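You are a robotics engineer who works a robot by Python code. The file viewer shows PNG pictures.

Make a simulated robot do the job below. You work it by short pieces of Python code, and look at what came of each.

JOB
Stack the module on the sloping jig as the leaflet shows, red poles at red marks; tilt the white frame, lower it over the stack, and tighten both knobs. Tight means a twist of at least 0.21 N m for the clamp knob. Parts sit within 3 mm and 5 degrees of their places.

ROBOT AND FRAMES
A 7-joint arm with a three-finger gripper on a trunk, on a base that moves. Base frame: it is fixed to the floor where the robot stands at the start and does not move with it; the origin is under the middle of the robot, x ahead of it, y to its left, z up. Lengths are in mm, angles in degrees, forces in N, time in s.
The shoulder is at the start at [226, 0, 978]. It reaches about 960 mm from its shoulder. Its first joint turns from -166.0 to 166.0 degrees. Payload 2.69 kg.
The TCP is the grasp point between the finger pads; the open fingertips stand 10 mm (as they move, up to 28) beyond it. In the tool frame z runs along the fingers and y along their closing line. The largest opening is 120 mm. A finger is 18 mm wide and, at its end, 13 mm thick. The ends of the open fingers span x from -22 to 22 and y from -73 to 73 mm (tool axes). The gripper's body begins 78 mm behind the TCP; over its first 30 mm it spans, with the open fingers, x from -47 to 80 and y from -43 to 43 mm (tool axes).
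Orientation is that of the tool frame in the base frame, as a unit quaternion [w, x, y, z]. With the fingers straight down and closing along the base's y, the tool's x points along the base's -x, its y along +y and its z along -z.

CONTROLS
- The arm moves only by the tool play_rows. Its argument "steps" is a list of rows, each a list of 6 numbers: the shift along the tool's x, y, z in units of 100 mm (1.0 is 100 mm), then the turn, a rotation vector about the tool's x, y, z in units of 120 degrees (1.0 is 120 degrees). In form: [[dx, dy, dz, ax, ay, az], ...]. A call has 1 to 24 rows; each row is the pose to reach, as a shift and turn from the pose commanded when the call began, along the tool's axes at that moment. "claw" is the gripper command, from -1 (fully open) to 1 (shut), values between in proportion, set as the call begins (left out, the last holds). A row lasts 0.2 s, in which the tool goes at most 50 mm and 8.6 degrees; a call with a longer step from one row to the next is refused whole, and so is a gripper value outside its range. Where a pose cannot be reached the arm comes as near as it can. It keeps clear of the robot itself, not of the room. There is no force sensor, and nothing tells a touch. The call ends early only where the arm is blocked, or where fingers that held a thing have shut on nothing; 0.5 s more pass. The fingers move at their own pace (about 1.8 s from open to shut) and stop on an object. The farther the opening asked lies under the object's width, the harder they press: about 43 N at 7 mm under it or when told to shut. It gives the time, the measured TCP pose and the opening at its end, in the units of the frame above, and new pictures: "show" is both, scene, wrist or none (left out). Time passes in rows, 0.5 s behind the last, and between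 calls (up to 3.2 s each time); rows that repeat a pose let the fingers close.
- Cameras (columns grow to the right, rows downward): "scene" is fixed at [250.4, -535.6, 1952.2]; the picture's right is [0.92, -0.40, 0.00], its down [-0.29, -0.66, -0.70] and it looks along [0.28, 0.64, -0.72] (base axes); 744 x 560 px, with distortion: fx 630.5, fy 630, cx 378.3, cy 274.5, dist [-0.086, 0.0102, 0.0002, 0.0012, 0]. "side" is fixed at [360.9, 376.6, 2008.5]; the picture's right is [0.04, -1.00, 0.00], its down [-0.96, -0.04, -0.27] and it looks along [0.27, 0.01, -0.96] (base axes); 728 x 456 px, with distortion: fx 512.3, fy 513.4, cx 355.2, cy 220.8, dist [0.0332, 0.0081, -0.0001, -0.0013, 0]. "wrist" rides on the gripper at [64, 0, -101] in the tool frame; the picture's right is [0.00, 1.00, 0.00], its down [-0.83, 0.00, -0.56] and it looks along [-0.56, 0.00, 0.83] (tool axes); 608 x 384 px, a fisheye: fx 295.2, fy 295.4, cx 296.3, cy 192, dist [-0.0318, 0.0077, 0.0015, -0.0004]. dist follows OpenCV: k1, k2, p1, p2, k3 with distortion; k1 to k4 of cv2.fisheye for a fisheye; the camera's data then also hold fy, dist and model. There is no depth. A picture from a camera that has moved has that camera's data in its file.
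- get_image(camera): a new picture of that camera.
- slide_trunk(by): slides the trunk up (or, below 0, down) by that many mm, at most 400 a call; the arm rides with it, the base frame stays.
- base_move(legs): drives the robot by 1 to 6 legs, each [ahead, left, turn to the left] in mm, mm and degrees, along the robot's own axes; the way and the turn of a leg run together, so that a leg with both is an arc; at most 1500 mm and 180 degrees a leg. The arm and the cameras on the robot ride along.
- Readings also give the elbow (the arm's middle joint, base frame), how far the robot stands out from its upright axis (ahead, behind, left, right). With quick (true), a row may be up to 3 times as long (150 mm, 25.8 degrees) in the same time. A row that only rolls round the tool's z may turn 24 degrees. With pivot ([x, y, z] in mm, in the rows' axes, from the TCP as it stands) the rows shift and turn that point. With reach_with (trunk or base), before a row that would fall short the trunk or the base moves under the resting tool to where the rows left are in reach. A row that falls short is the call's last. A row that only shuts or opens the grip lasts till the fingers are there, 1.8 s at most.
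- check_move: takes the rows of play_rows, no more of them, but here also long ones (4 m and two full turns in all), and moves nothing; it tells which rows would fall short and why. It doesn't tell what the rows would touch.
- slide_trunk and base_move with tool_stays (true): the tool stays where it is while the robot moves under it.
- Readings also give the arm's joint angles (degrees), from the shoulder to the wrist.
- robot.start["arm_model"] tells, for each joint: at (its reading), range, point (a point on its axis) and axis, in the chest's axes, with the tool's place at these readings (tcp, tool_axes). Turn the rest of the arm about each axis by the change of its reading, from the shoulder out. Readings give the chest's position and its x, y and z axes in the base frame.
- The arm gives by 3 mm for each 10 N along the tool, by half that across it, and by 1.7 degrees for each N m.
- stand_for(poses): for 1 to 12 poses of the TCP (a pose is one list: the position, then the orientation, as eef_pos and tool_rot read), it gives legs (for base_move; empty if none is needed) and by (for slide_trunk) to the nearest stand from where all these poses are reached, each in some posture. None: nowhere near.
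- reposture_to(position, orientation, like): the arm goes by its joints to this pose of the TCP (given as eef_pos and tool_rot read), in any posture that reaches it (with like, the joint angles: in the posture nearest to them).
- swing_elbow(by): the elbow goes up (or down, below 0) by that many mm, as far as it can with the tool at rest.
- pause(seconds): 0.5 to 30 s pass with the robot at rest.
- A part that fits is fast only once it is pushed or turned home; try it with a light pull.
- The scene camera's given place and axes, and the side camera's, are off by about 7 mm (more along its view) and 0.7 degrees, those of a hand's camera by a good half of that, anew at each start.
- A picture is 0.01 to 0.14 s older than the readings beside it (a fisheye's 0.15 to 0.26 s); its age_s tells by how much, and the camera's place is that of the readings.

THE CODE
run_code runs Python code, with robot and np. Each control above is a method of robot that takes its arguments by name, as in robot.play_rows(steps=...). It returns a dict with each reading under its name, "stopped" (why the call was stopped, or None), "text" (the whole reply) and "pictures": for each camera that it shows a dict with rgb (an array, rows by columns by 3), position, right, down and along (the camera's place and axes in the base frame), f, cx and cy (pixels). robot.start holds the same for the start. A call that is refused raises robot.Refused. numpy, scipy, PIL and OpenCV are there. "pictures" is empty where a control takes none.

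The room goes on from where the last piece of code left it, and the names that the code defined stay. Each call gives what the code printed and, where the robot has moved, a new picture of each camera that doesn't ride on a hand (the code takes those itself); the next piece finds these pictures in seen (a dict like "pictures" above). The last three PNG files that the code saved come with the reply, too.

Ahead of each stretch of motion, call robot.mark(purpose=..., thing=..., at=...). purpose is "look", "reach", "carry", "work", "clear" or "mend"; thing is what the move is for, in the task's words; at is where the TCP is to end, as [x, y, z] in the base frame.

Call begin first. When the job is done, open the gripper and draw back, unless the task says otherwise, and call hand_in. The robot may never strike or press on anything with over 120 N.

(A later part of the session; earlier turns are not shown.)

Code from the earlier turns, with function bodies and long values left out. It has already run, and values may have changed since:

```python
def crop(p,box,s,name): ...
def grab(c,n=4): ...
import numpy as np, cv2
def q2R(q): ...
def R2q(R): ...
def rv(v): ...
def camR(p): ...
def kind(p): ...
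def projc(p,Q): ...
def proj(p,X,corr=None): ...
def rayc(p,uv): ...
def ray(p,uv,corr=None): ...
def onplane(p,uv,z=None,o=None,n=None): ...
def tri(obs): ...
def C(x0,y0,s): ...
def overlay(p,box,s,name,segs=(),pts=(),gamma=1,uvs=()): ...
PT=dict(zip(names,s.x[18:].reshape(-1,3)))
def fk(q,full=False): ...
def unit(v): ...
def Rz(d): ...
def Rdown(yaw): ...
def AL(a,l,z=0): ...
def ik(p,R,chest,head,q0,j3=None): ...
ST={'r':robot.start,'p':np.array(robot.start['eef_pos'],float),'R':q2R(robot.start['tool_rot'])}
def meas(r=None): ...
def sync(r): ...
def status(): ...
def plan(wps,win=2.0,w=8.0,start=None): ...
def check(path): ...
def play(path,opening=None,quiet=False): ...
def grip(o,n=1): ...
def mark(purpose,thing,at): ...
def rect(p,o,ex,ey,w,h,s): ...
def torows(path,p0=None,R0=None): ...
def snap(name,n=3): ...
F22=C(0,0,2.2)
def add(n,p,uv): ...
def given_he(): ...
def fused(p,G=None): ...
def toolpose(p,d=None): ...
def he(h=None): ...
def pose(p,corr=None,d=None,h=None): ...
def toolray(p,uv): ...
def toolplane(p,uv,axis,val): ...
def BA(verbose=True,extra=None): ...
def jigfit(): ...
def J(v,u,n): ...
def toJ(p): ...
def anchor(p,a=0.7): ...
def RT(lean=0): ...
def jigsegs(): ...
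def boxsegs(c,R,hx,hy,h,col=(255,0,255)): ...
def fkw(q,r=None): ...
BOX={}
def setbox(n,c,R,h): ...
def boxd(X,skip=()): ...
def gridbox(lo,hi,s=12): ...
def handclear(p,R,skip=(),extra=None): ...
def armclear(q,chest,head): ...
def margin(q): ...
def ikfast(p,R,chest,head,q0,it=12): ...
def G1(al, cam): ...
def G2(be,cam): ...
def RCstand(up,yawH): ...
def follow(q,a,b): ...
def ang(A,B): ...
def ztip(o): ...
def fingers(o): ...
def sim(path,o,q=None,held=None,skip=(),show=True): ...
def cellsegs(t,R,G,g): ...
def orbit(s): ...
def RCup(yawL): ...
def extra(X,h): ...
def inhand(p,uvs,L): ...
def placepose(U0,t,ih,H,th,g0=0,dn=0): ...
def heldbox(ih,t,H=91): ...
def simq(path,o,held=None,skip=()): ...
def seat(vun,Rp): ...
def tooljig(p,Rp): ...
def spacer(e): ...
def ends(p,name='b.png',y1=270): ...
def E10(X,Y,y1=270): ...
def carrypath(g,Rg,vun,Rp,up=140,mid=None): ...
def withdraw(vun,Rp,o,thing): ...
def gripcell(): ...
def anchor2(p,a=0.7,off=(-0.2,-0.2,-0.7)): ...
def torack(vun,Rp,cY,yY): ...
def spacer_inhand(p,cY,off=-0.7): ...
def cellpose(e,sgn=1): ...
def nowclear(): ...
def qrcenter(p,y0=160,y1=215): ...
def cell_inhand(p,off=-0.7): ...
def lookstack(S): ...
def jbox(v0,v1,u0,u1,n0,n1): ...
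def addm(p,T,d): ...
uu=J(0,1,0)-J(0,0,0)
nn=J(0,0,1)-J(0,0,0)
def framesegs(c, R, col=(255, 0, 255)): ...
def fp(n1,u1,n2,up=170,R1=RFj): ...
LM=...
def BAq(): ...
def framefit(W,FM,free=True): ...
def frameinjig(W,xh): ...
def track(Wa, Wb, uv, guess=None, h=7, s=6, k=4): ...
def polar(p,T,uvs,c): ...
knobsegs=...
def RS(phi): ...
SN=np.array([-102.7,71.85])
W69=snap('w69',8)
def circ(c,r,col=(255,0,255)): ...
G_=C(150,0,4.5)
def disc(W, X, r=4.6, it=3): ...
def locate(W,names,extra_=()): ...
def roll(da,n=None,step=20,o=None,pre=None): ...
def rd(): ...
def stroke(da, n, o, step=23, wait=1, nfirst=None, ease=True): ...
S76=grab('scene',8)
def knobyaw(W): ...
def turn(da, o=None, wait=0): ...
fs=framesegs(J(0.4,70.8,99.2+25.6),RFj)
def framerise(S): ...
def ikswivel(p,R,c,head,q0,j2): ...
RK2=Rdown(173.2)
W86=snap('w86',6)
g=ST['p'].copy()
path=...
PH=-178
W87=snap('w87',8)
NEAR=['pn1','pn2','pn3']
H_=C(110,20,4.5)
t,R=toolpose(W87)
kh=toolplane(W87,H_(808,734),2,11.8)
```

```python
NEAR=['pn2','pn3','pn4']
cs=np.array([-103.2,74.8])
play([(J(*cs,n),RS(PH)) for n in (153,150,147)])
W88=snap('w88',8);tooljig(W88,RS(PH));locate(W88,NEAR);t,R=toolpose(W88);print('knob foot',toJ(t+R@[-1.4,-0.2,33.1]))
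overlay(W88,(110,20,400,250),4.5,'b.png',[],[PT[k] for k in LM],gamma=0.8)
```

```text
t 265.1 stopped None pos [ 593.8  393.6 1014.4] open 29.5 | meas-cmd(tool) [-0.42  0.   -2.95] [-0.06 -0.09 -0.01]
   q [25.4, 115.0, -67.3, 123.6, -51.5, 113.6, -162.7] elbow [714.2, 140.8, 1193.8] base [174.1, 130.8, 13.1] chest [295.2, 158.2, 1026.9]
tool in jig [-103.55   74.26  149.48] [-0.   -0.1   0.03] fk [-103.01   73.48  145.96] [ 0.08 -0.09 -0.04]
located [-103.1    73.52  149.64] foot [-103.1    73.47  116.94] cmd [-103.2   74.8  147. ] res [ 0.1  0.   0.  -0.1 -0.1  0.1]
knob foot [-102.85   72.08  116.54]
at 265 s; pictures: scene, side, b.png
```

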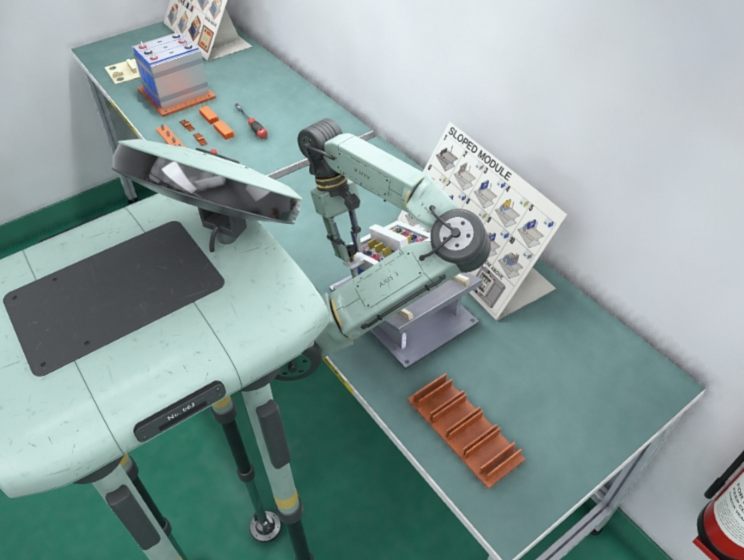

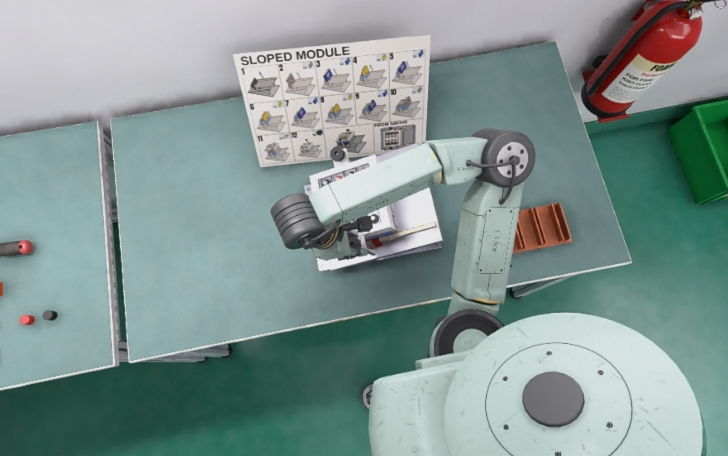

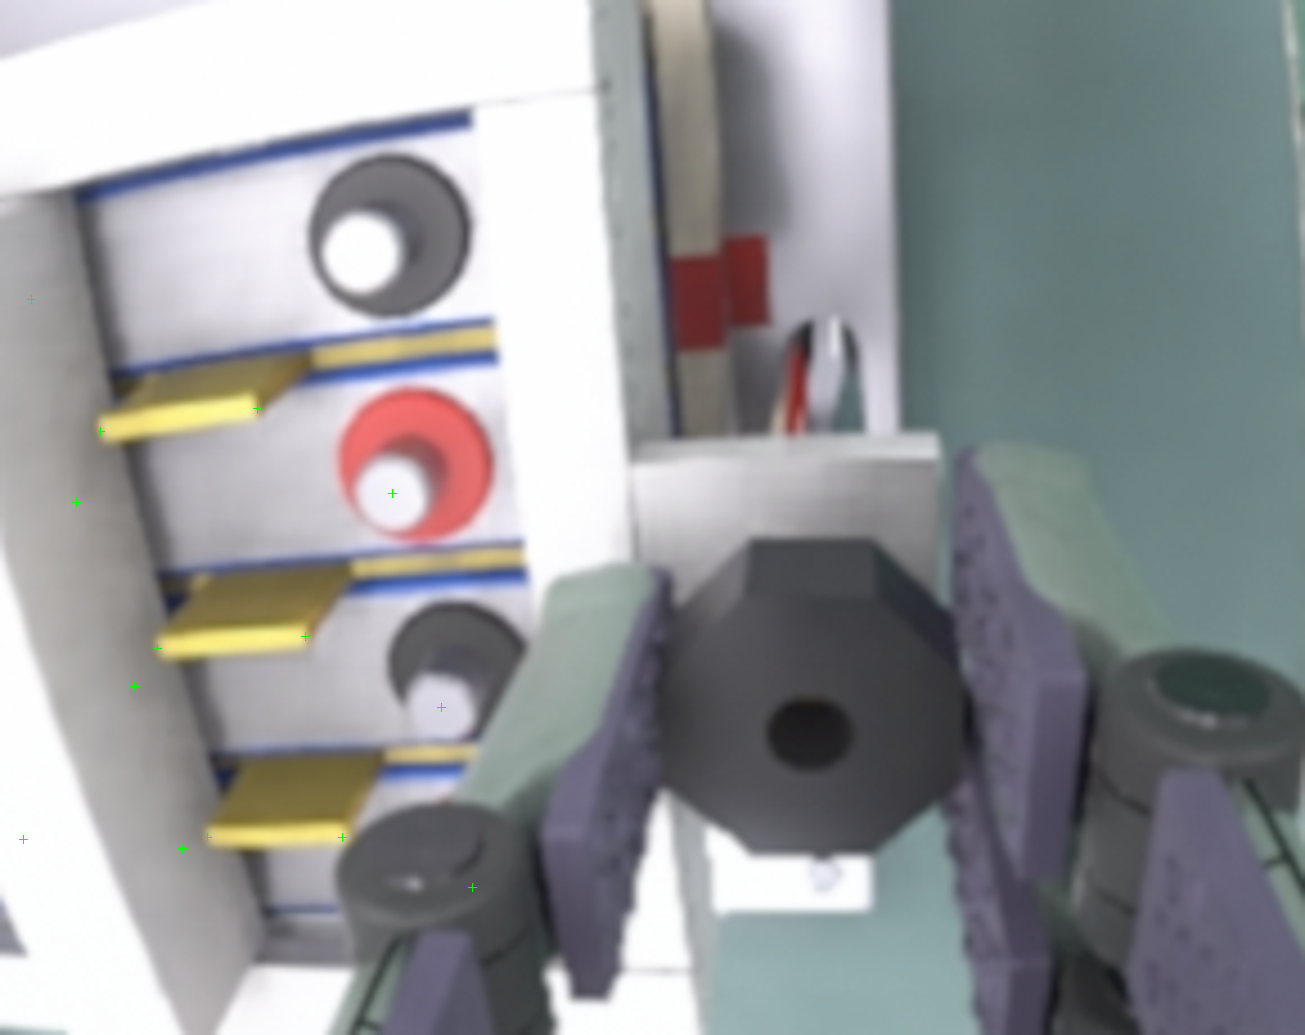

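```python
cs=np.array([-103.2,74.6])
play([(J(*cs,n),RS(PH)) for n in (144.5,142,139,136,133.2)])
W89=snap('w89',8);tooljig(W89,RS(PH));locate(W89,NEAR);t,R=toolpose(W89);print('knob foot',toJ(t+R@[-1.4,-0.2,33.1]))
print(track(W87,W89,H_(808,734),h=12)[0]-H_(808,734))
overlay(W89,(110,20,400,250),4.5,'b.png',[],[PT[k] for k in LM],gamma=0.8)
S89=grab('scene',8);overlay(S89,(320,225,390,295),14,'c.png')
```

```text
t 266.2 stopped None pos [ 595.3  388.4 1003.6] open 29.5 | meas-cmd(tool) [ 0.94 -0.33 -4.73] [ 0.12 -0.23  0.02]
   q [26.0, 114.0, -67.9, 124.9, -52.5, 113.0, -162.5] elbow [714.7, 141.3, 1188.3] base [174.1, 130.9, 13.1] chest [294.6, 158.5, 1027.3]
tool in jig [-103.44   73.69  138.43] [ 0.09 -0.22  0.06] fk [-103.03   73.22  136.39] [ 0.08 -0.17  0.  ]
skip pn2 4.777067002450347 0.21542472282199032
located [-103.13   73.63  138.39] foot [-103.07   73.51  105.69] cmd [-103.2   74.6  133.2] res [ 0.1 -0.1 -0.1  0.1]
knob foot [-102.82   72.11  105.3 ]
[0.5 0. ]
at 266 s; pictures: scene, side, b.png, c.png
```

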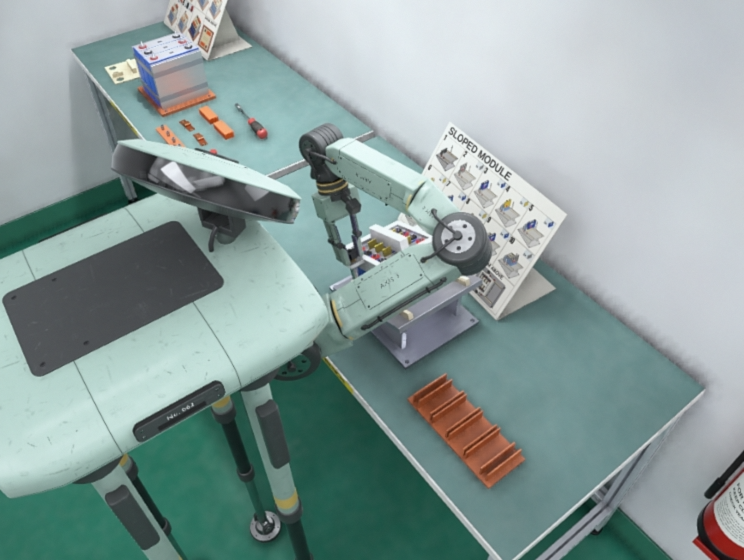

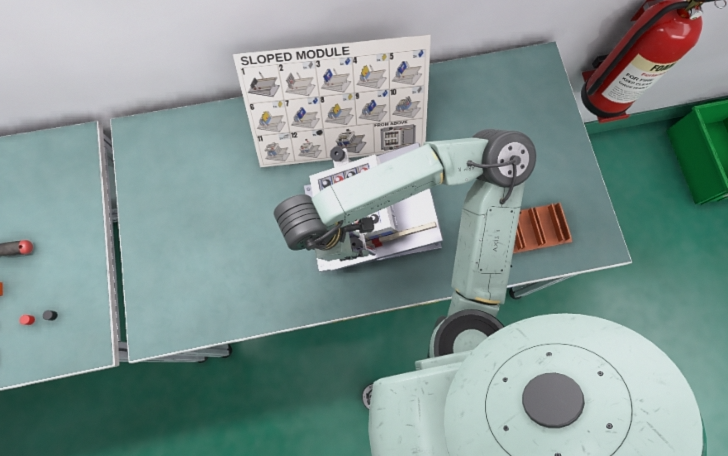

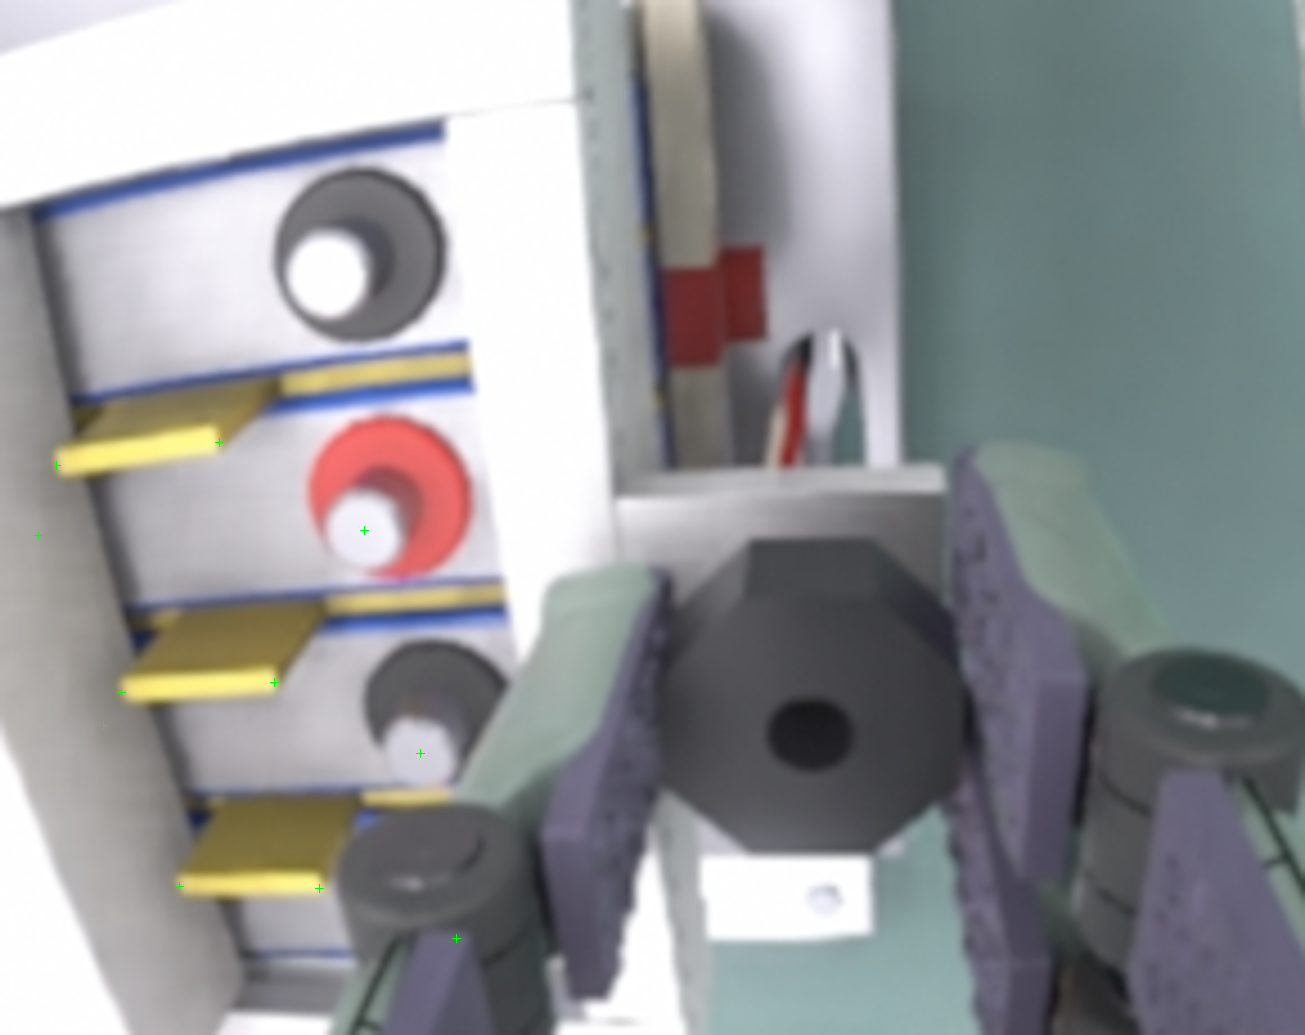

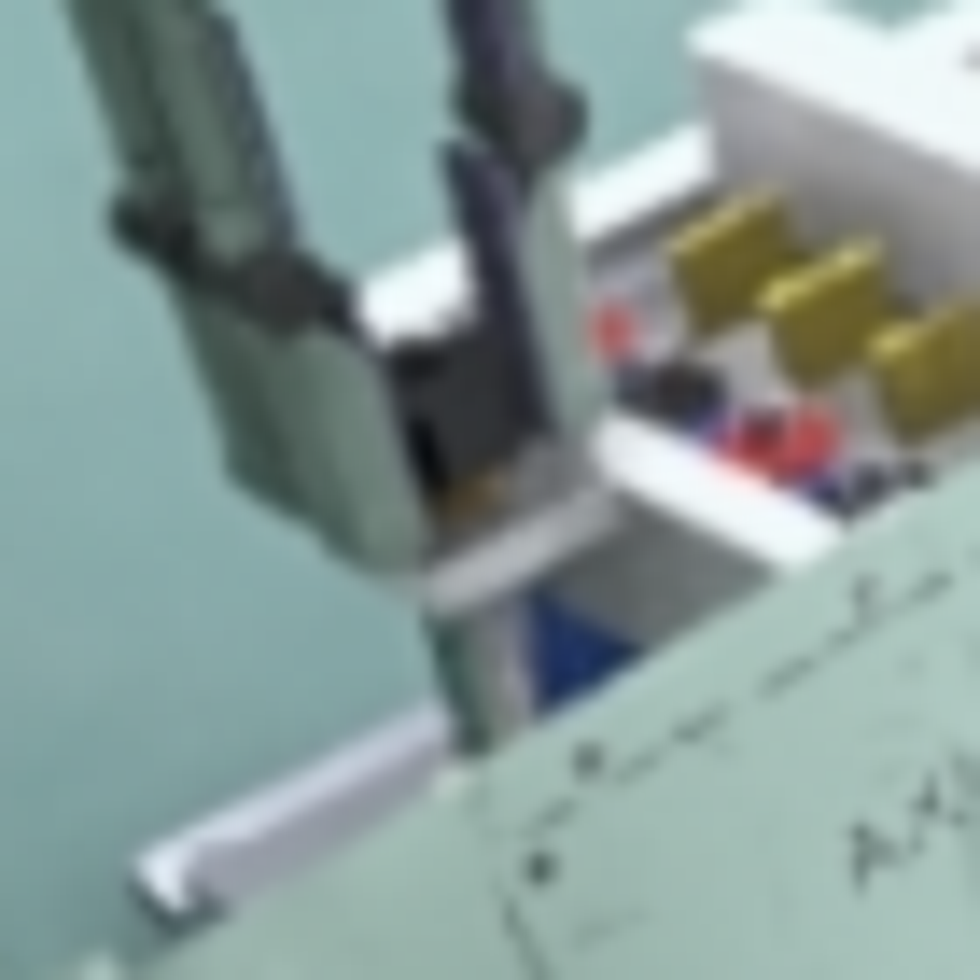

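```python
SCR={'phi':float(PH),'n':133.2,'c':cs.copy()}
mark('work','clamp knob',J(*SN,132))
rd()
pv=np.array([-1.4,-0.2,0]);axis_=toJ(ST['p']+ST['R']@pv)[:2]
rows=[[0,0,1.1*i/14/100,0,0,315*i/14/120] for i in range(1,15)]
try:
    r=robot.play_rows(steps=rows,pivot=pv.tolist());pnew=ST['p']+ST['R']@pv-RS(PH+315)@pv-1.1*nn
except robot.Refused as e:
    print('refused',e);r=robot.play_rows(steps=rows);pnew=ST['p']-1.1*nn
ST['r']=r;ST['p']=pnew;ST['R']=RS(PH+315);SCR.update(phi=PH+315.,n=132.1,c=toJ(pnew)[:2]);rd()
assert not r['stopped']
play([(J(*axis_,134.4),ST['R'])],42,quiet=True);SCR.update(n=134.4,c=axis_);rd()
stroke(-315,134.4,42,wait=0)
W90=snap('w90',6);print(knobyaw(W90),track(W69,W90,G_(629,812),h=12)[0]-G_(629,812))
overlay(W90,(110,20,400,250),4.5,'b.png',[],[PT[k] for k in LM],gamma=0.8)
S90=grab('scene',8);overlay(S90,(320,225,390,295),14,'c.png')
```

```text
phi -178.0 cmd n 133.2 tcp [-102.9   75.5  137.9] fk [-102.4   73.9  137.4] rot [ 0.12 -0.23  0.02] [ 0.08 -0.17  0.  ] open 29.5 j7 -162.5 None
phi 137.0 cmd n 132.1 tcp [-102.2   74.1  138.1] fk [-101.2   73.4  136.5] rot [ 0.33 -0.15  0.01] [ 0.18 -0.19 -0.06] open 29.5 j7 147.3 None
phi 137.0 cmd n 134.4 tcp [-100.7   73.6  134.7] fk [-101.2   72.9  133.8] rot [ 0.22 -0.14  0.1 ] [ 0.16 -0.12  0.08] open 42.2 j7 147.5 None
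phi -178.0 cmd n 134.4 tcp [-101.3   73.9  134.9] fk [-102.    76.3  135.7] rot [-0.23  0.05 -0.05] [-0.12  0.21 -0.11] open 42.2 j7 -160.6 None
-0.0 [2. 5.]
at 273 s; pictures: scene, side, b.png, c.png
```

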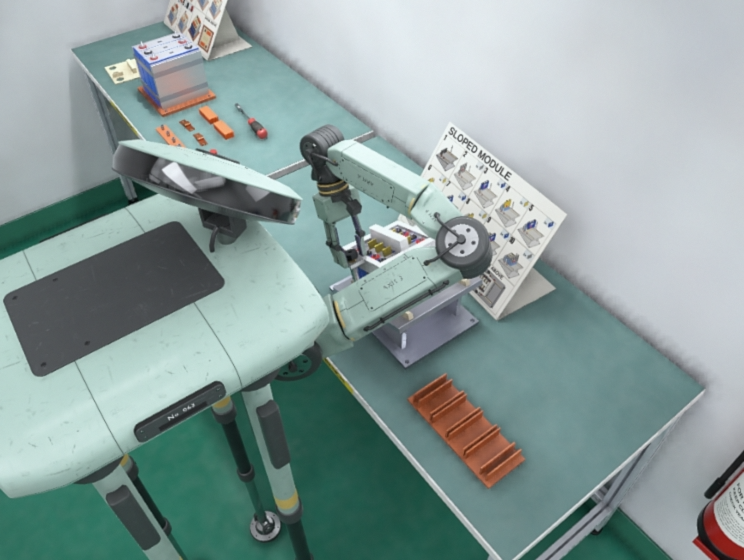

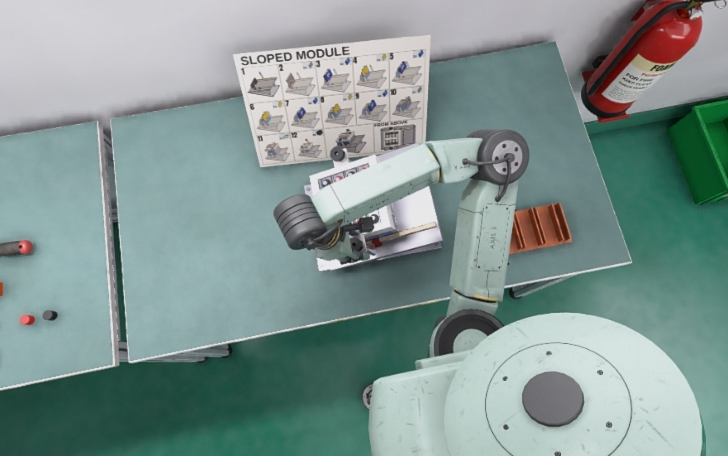

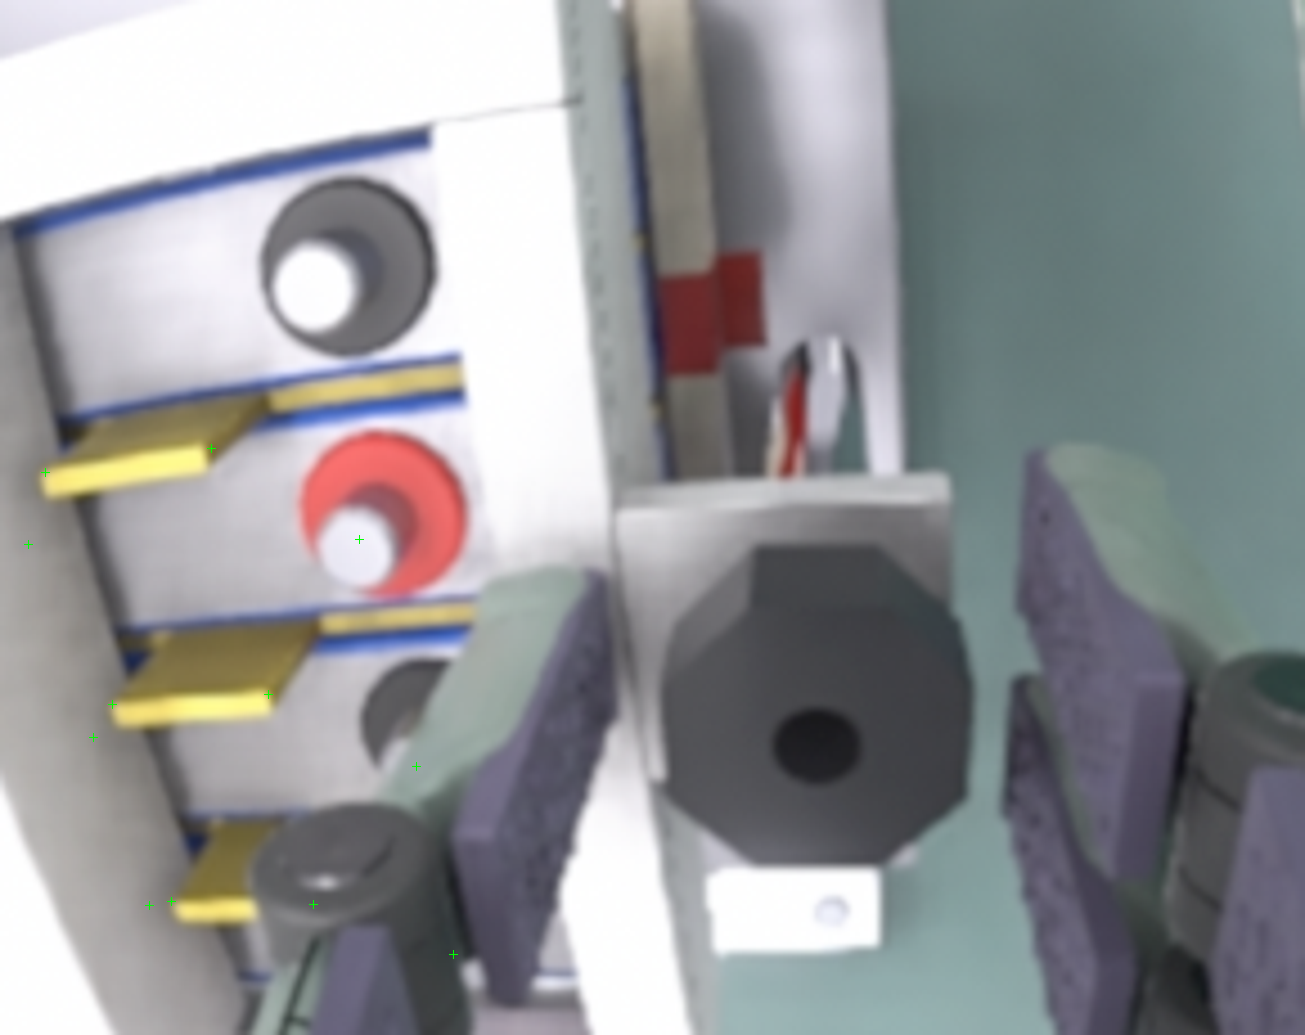

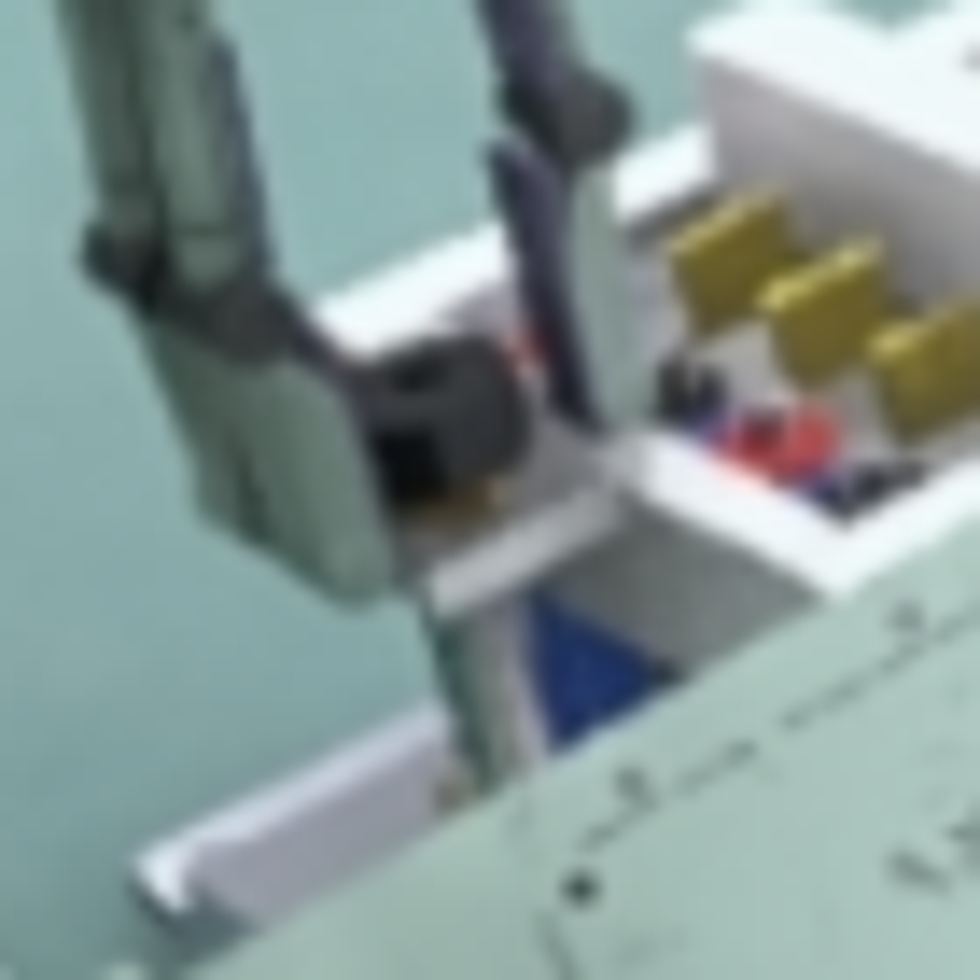

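```python
print(toolplane(W90,H_(816,746),2,9.8))
SCR['c']=SCR['c']+[-0.8,-1.7];SCR['n']=135.2
play([(J(*SCR['c'],SCR['n']),ST['R'])],21,quiet=True);rd()
W91=snap('w91',4);print(knobyaw(W91),track(W69,W91,G_(629,812),h=12)[0]-G_(629,812))
lag,y=turn(315)
S92=grab('scene',8)
if lag<0.4 and abs(y)<2.5:
    stroke(-315,SCR['n'],42)
W92=snap('w92',6);print(knobyaw(W92),track(W69,W92,G_(629,812),h=12)[0]-G_(629,812))
overlay(W92,(110,20,400,250),4.5,'b.png',[],[PT[k] for k in LM],gamma=0.8)
overlay(S92,(320,225,390,295),14,'a.png')
S93=grab('scene',8);overlay(S93,(320,225,390,295),14,'c.png')
```

```text
[-1.73  0.54  9.8 ]
phi -178.0 cmd n 135.2 tcp [-102.2   73.9  135.7] fk [-102.7   75.2  135.8] rot [-0.06  0.08 -0.11] [-0.17  0.07 -0.13] open 29.2 j7 -160.4 None
0.09549287743587252 [0.5 1.5]
phi 137.0 cmd n 134.1 tcp [-102.3   73.1  134. ] fk [-102.3   74.8  134.9] rot [-0.14 -0.05  0.21] [-0.02  0.01  0.29] open 29.2 j7 147.2 None
    lag -0.25 knob in hand 0.6
phi -178.0 cmd n 134.1 tcp [-103.3   73.4  133.6] fk [-102.5   72.6  134.4] rot [-0.37 -0.12 -0.07] [-0.29 -0.09 -0.15] open 42.2 j7 -160.1 None
-0.6206799975868627 [-1.5  0.5]
at 282 s; pictures: scene, side, b.png, a.png, c.png
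```

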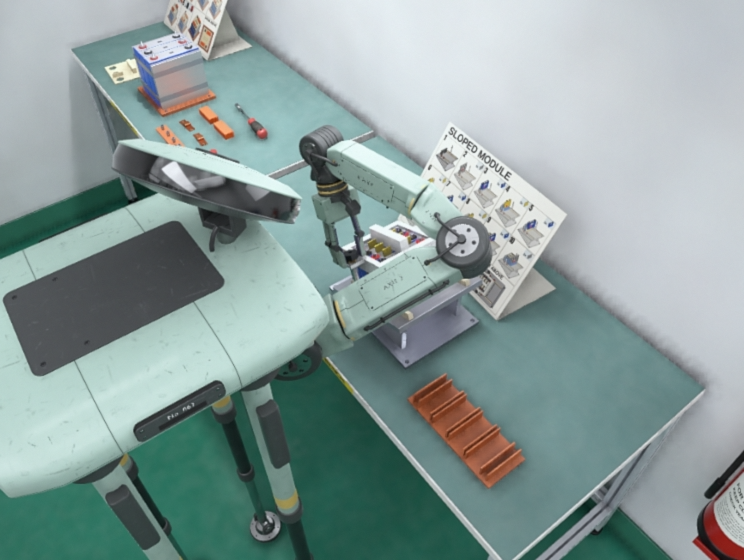

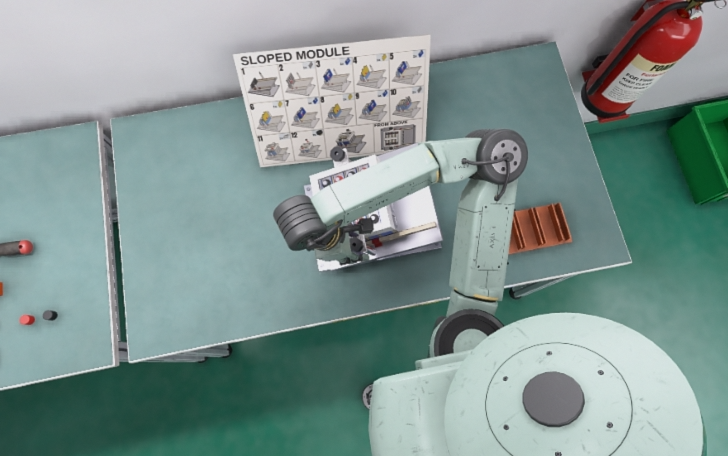

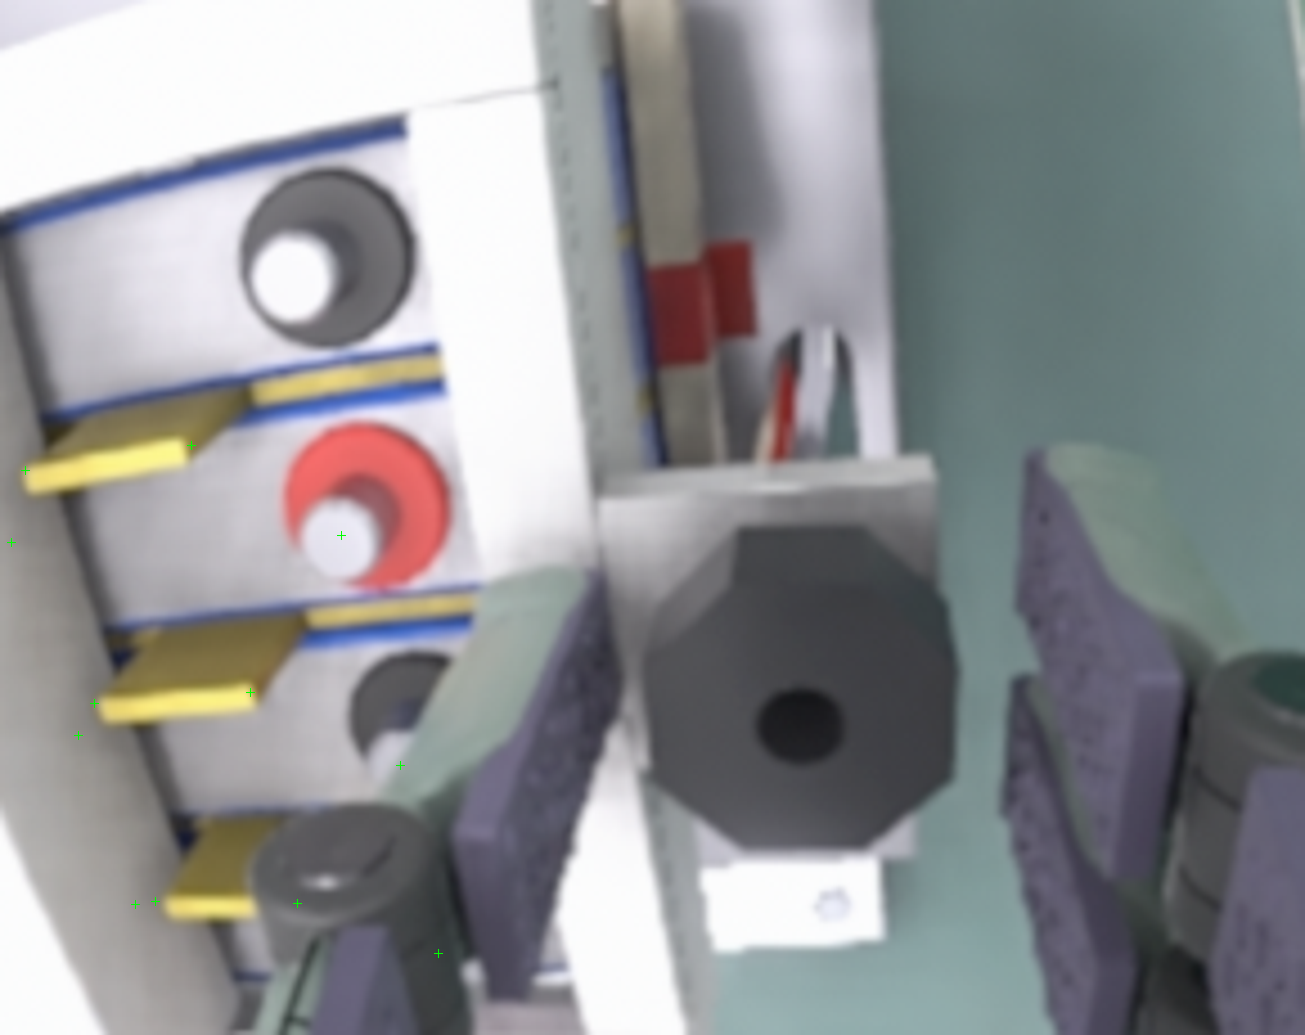

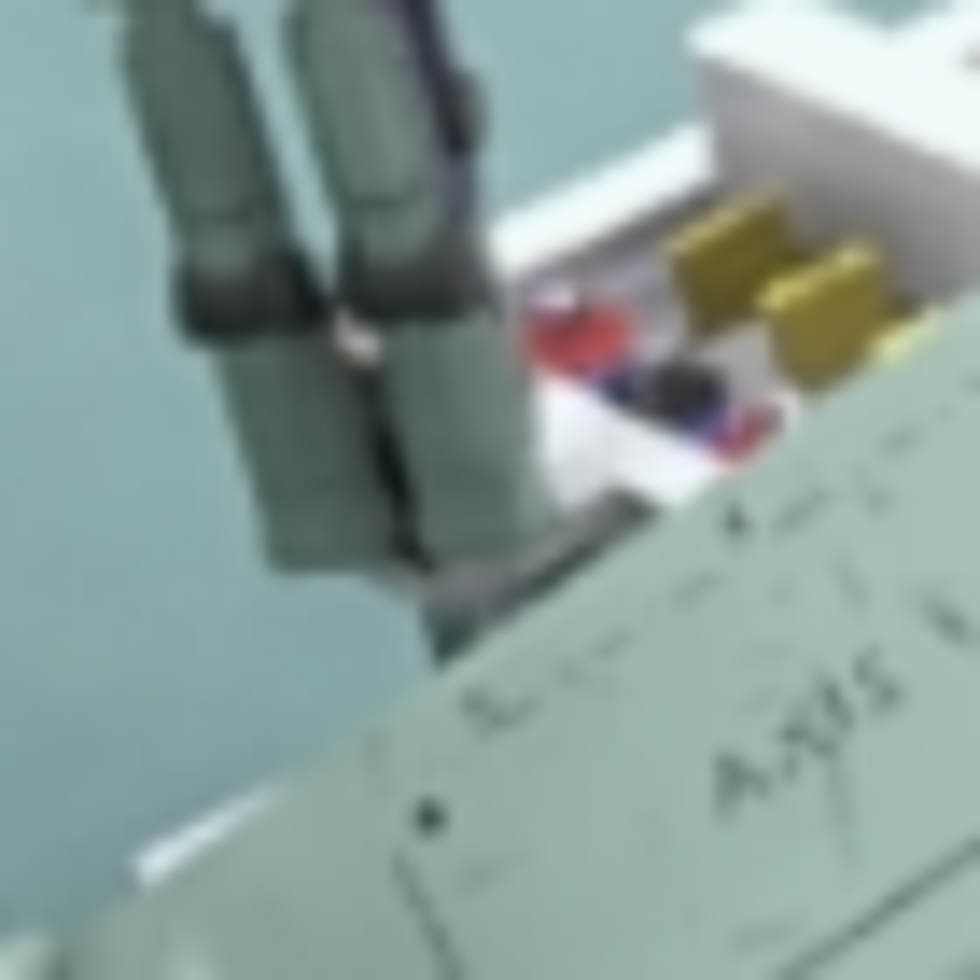

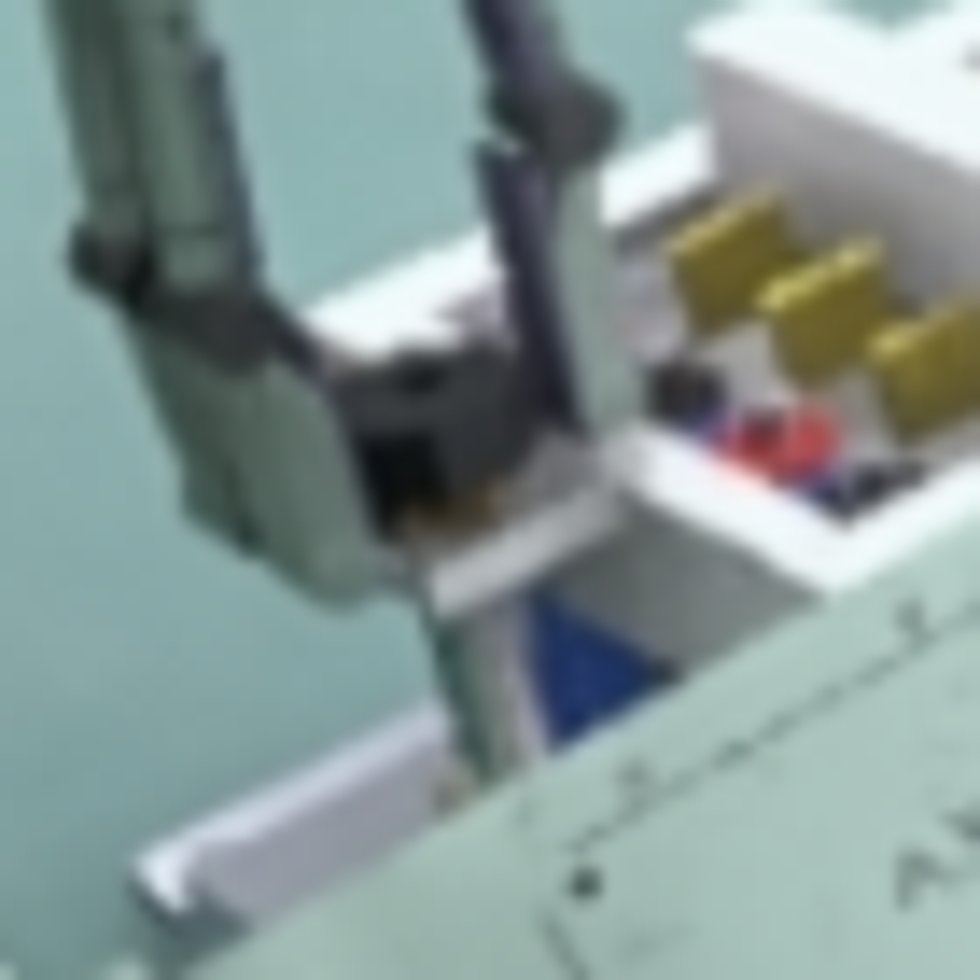

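```python
def free(lag,y): return lag<0.45 and abs(y)<2.5 and ST['r']['opening']<30.6 and not ST['r']['stopped']
lag,y=turn(115,21,1)
while free(lag,y) and SCR['phi']<136: lag,y=turn(100)
if free(lag,y): stroke(-315,SCR['n']+0.3,42)
W93=snap('w93',6);print(knobyaw(W93),track(W69,W93,G_(629,812),h=12)[0]-G_(629,812))
overlay(W93,(110,20,400,250),4.5,'b.png',[],[PT[k] for k in LM],gamma=0.8)
S94=grab('scene',8);overlay(S94,(320,225,390,295),14,'c.png')
FT2={'ear':J(-100,89,96),'bar':J(-11,10,125)}
def framerise2(S):
    print({nm:round(float((track(S93,S,np.ravel(proj(S76,X)),h=3,s=3,k=8)[0]-np.ravel(proj(S76,X)))[1]/-0.4),1) for nm,X in FT2.items()})
framerise2(S94)
```

```text
phi -63.0 cmd n 133.7 tcp [-101.    72.7  134. ] fk [-102.1   72.1  134.1] rot [0.06 0.09 0.17] [0.05 0.08 0.21] open 29.4 j7 -50.8 None
    lag -0.19 knob in hand 1.9
phi 37.0 cmd n 133.4 tcp [-103.1   73.3  133.7] fk [-102.    73.6  134.3] rot [ 0.06 -0.17 -0.06] [ 0.02 -0.16  0.03] open 29.4 j7 49.0 None
    lag 0.01 knob in hand 1.7
phi 137.0 cmd n 133.0 tcp [-102.9   72.2  132.6] fk [-103.    73.7  132.5] rot [ 0.02 -0.04 -0.13] [ 0.02 -0.11 -0.16] open 29.4 j7 147.5 None
    lag 0.15 knob in hand 1.7
phi -178.0 cmd n 133.3 tcp [-103.5   71.4  134.2] fk [-102.9   71.8  133.6] rot [-0.15 -0.19  0.06] [-0.15 -0.15  0.16] open 42.5 j7 -159.8 None
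-0.3819662047290155 [-2. -1.]
{'ear': -1.2, 'bar': -0.6}
at 291 s; pictures: scene, side, b.png, c.png
```

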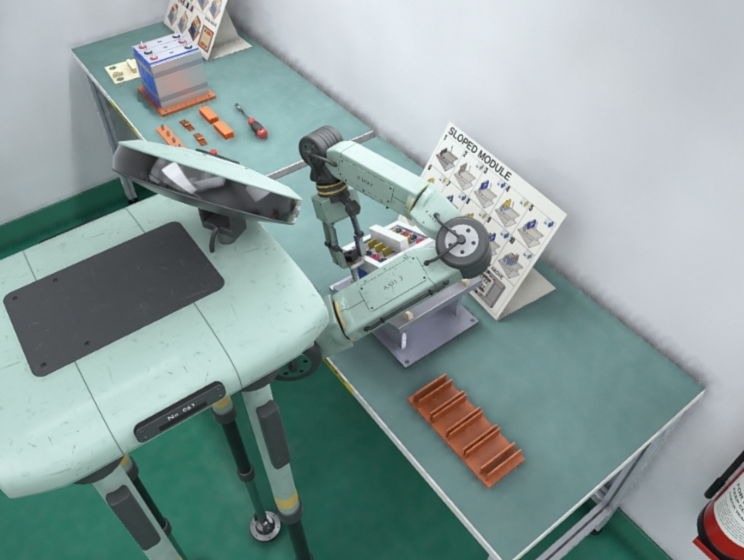

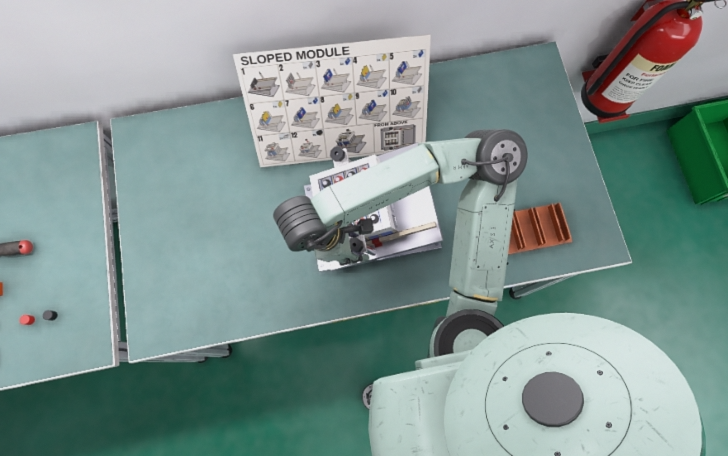

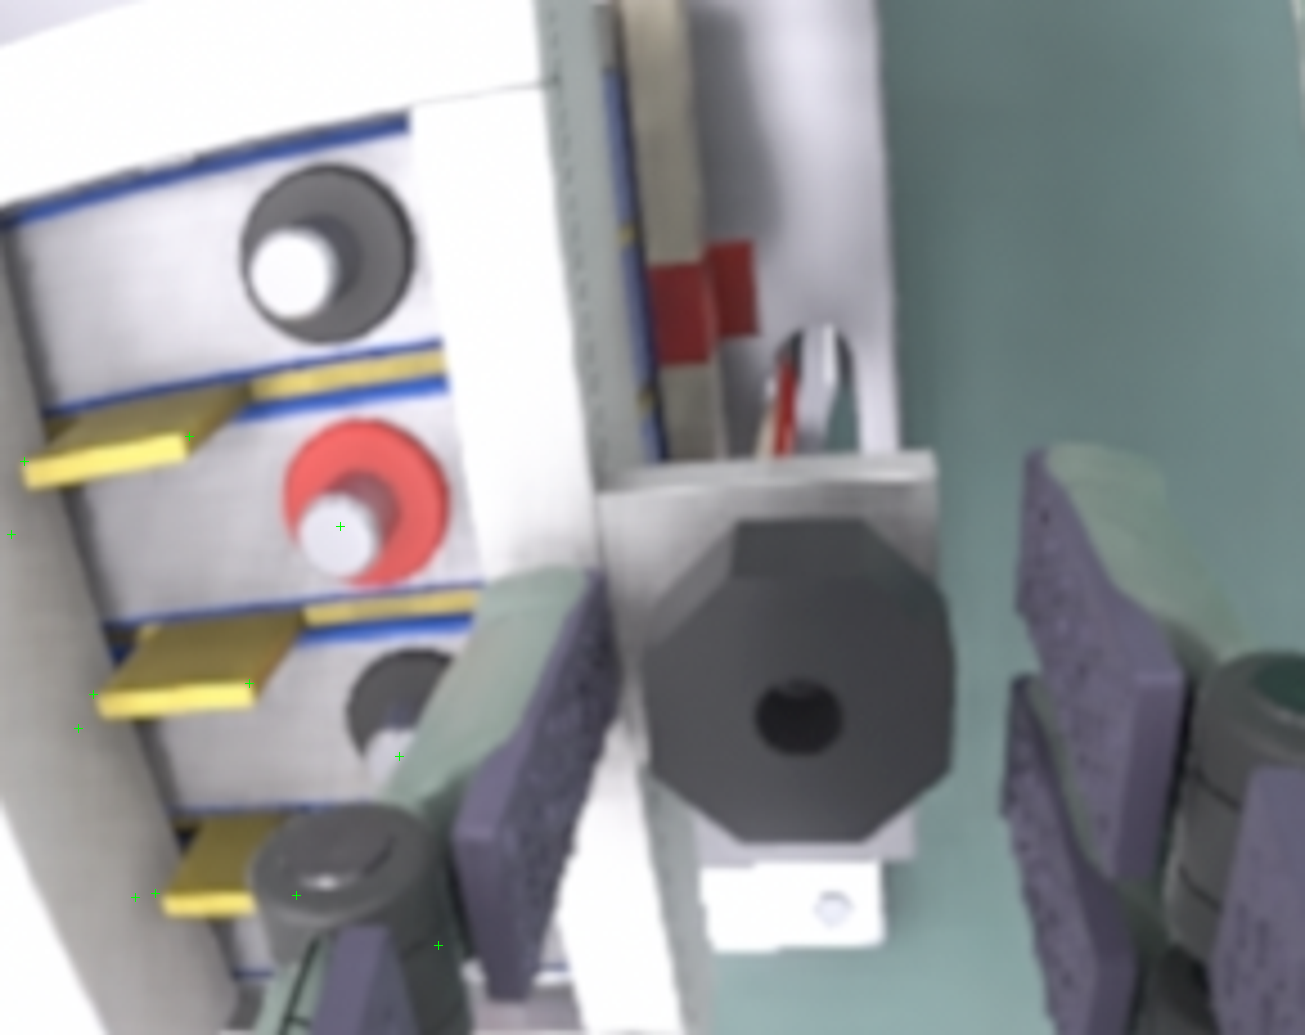

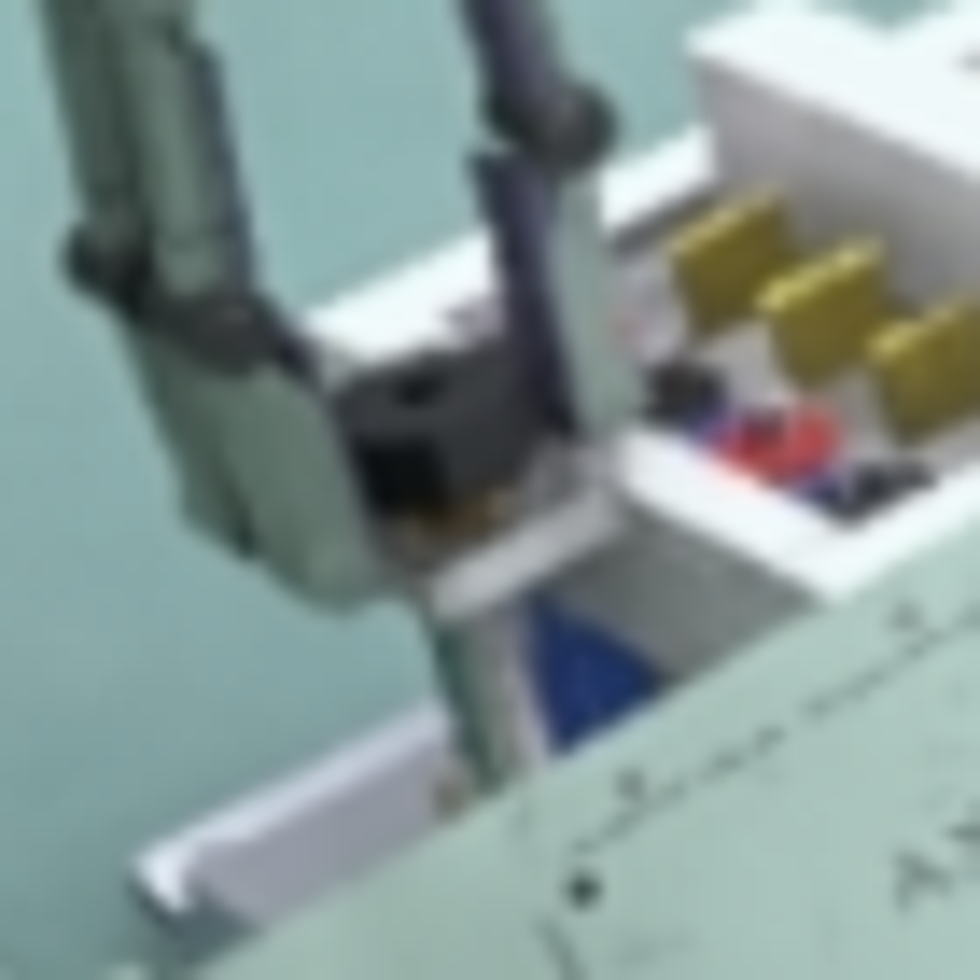

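```python
lag,y=turn(160,21,1)
if free(lag,y): lag,y=turn(155)
if free(lag,y): stroke(-315,SCR['n']+0.1,42)
W94=snap('w94',6);print(knobyaw(W94),track(W69,W94,G_(629,812),h=12)[0]-G_(629,812))
overlay(W94,(110,20,400,250),4.5,'b.png',[],[PT[k] for k in LM],gamma=0.8)
S95=grab('scene',8);overlay(S95,(320,225,390,295),14,'c.png');framerise2(S95)
```

```text
phi -18.0 cmd n 132.8 tcp [-101.5   74.1  133.7] fk [-101.7   73.3  133.1] rot [ 0.04  0.09 -0.51] [ 0.02  0.11 -0.46] open 29.8 j7 -6.1 None
    lag 0.48 knob in hand 1.8
1.7660603488798807 [0. 0.]
{'ear': -1.2, 'bar': -0.9}
at 294 s; pictures: scene, side, b.png, c.png
```

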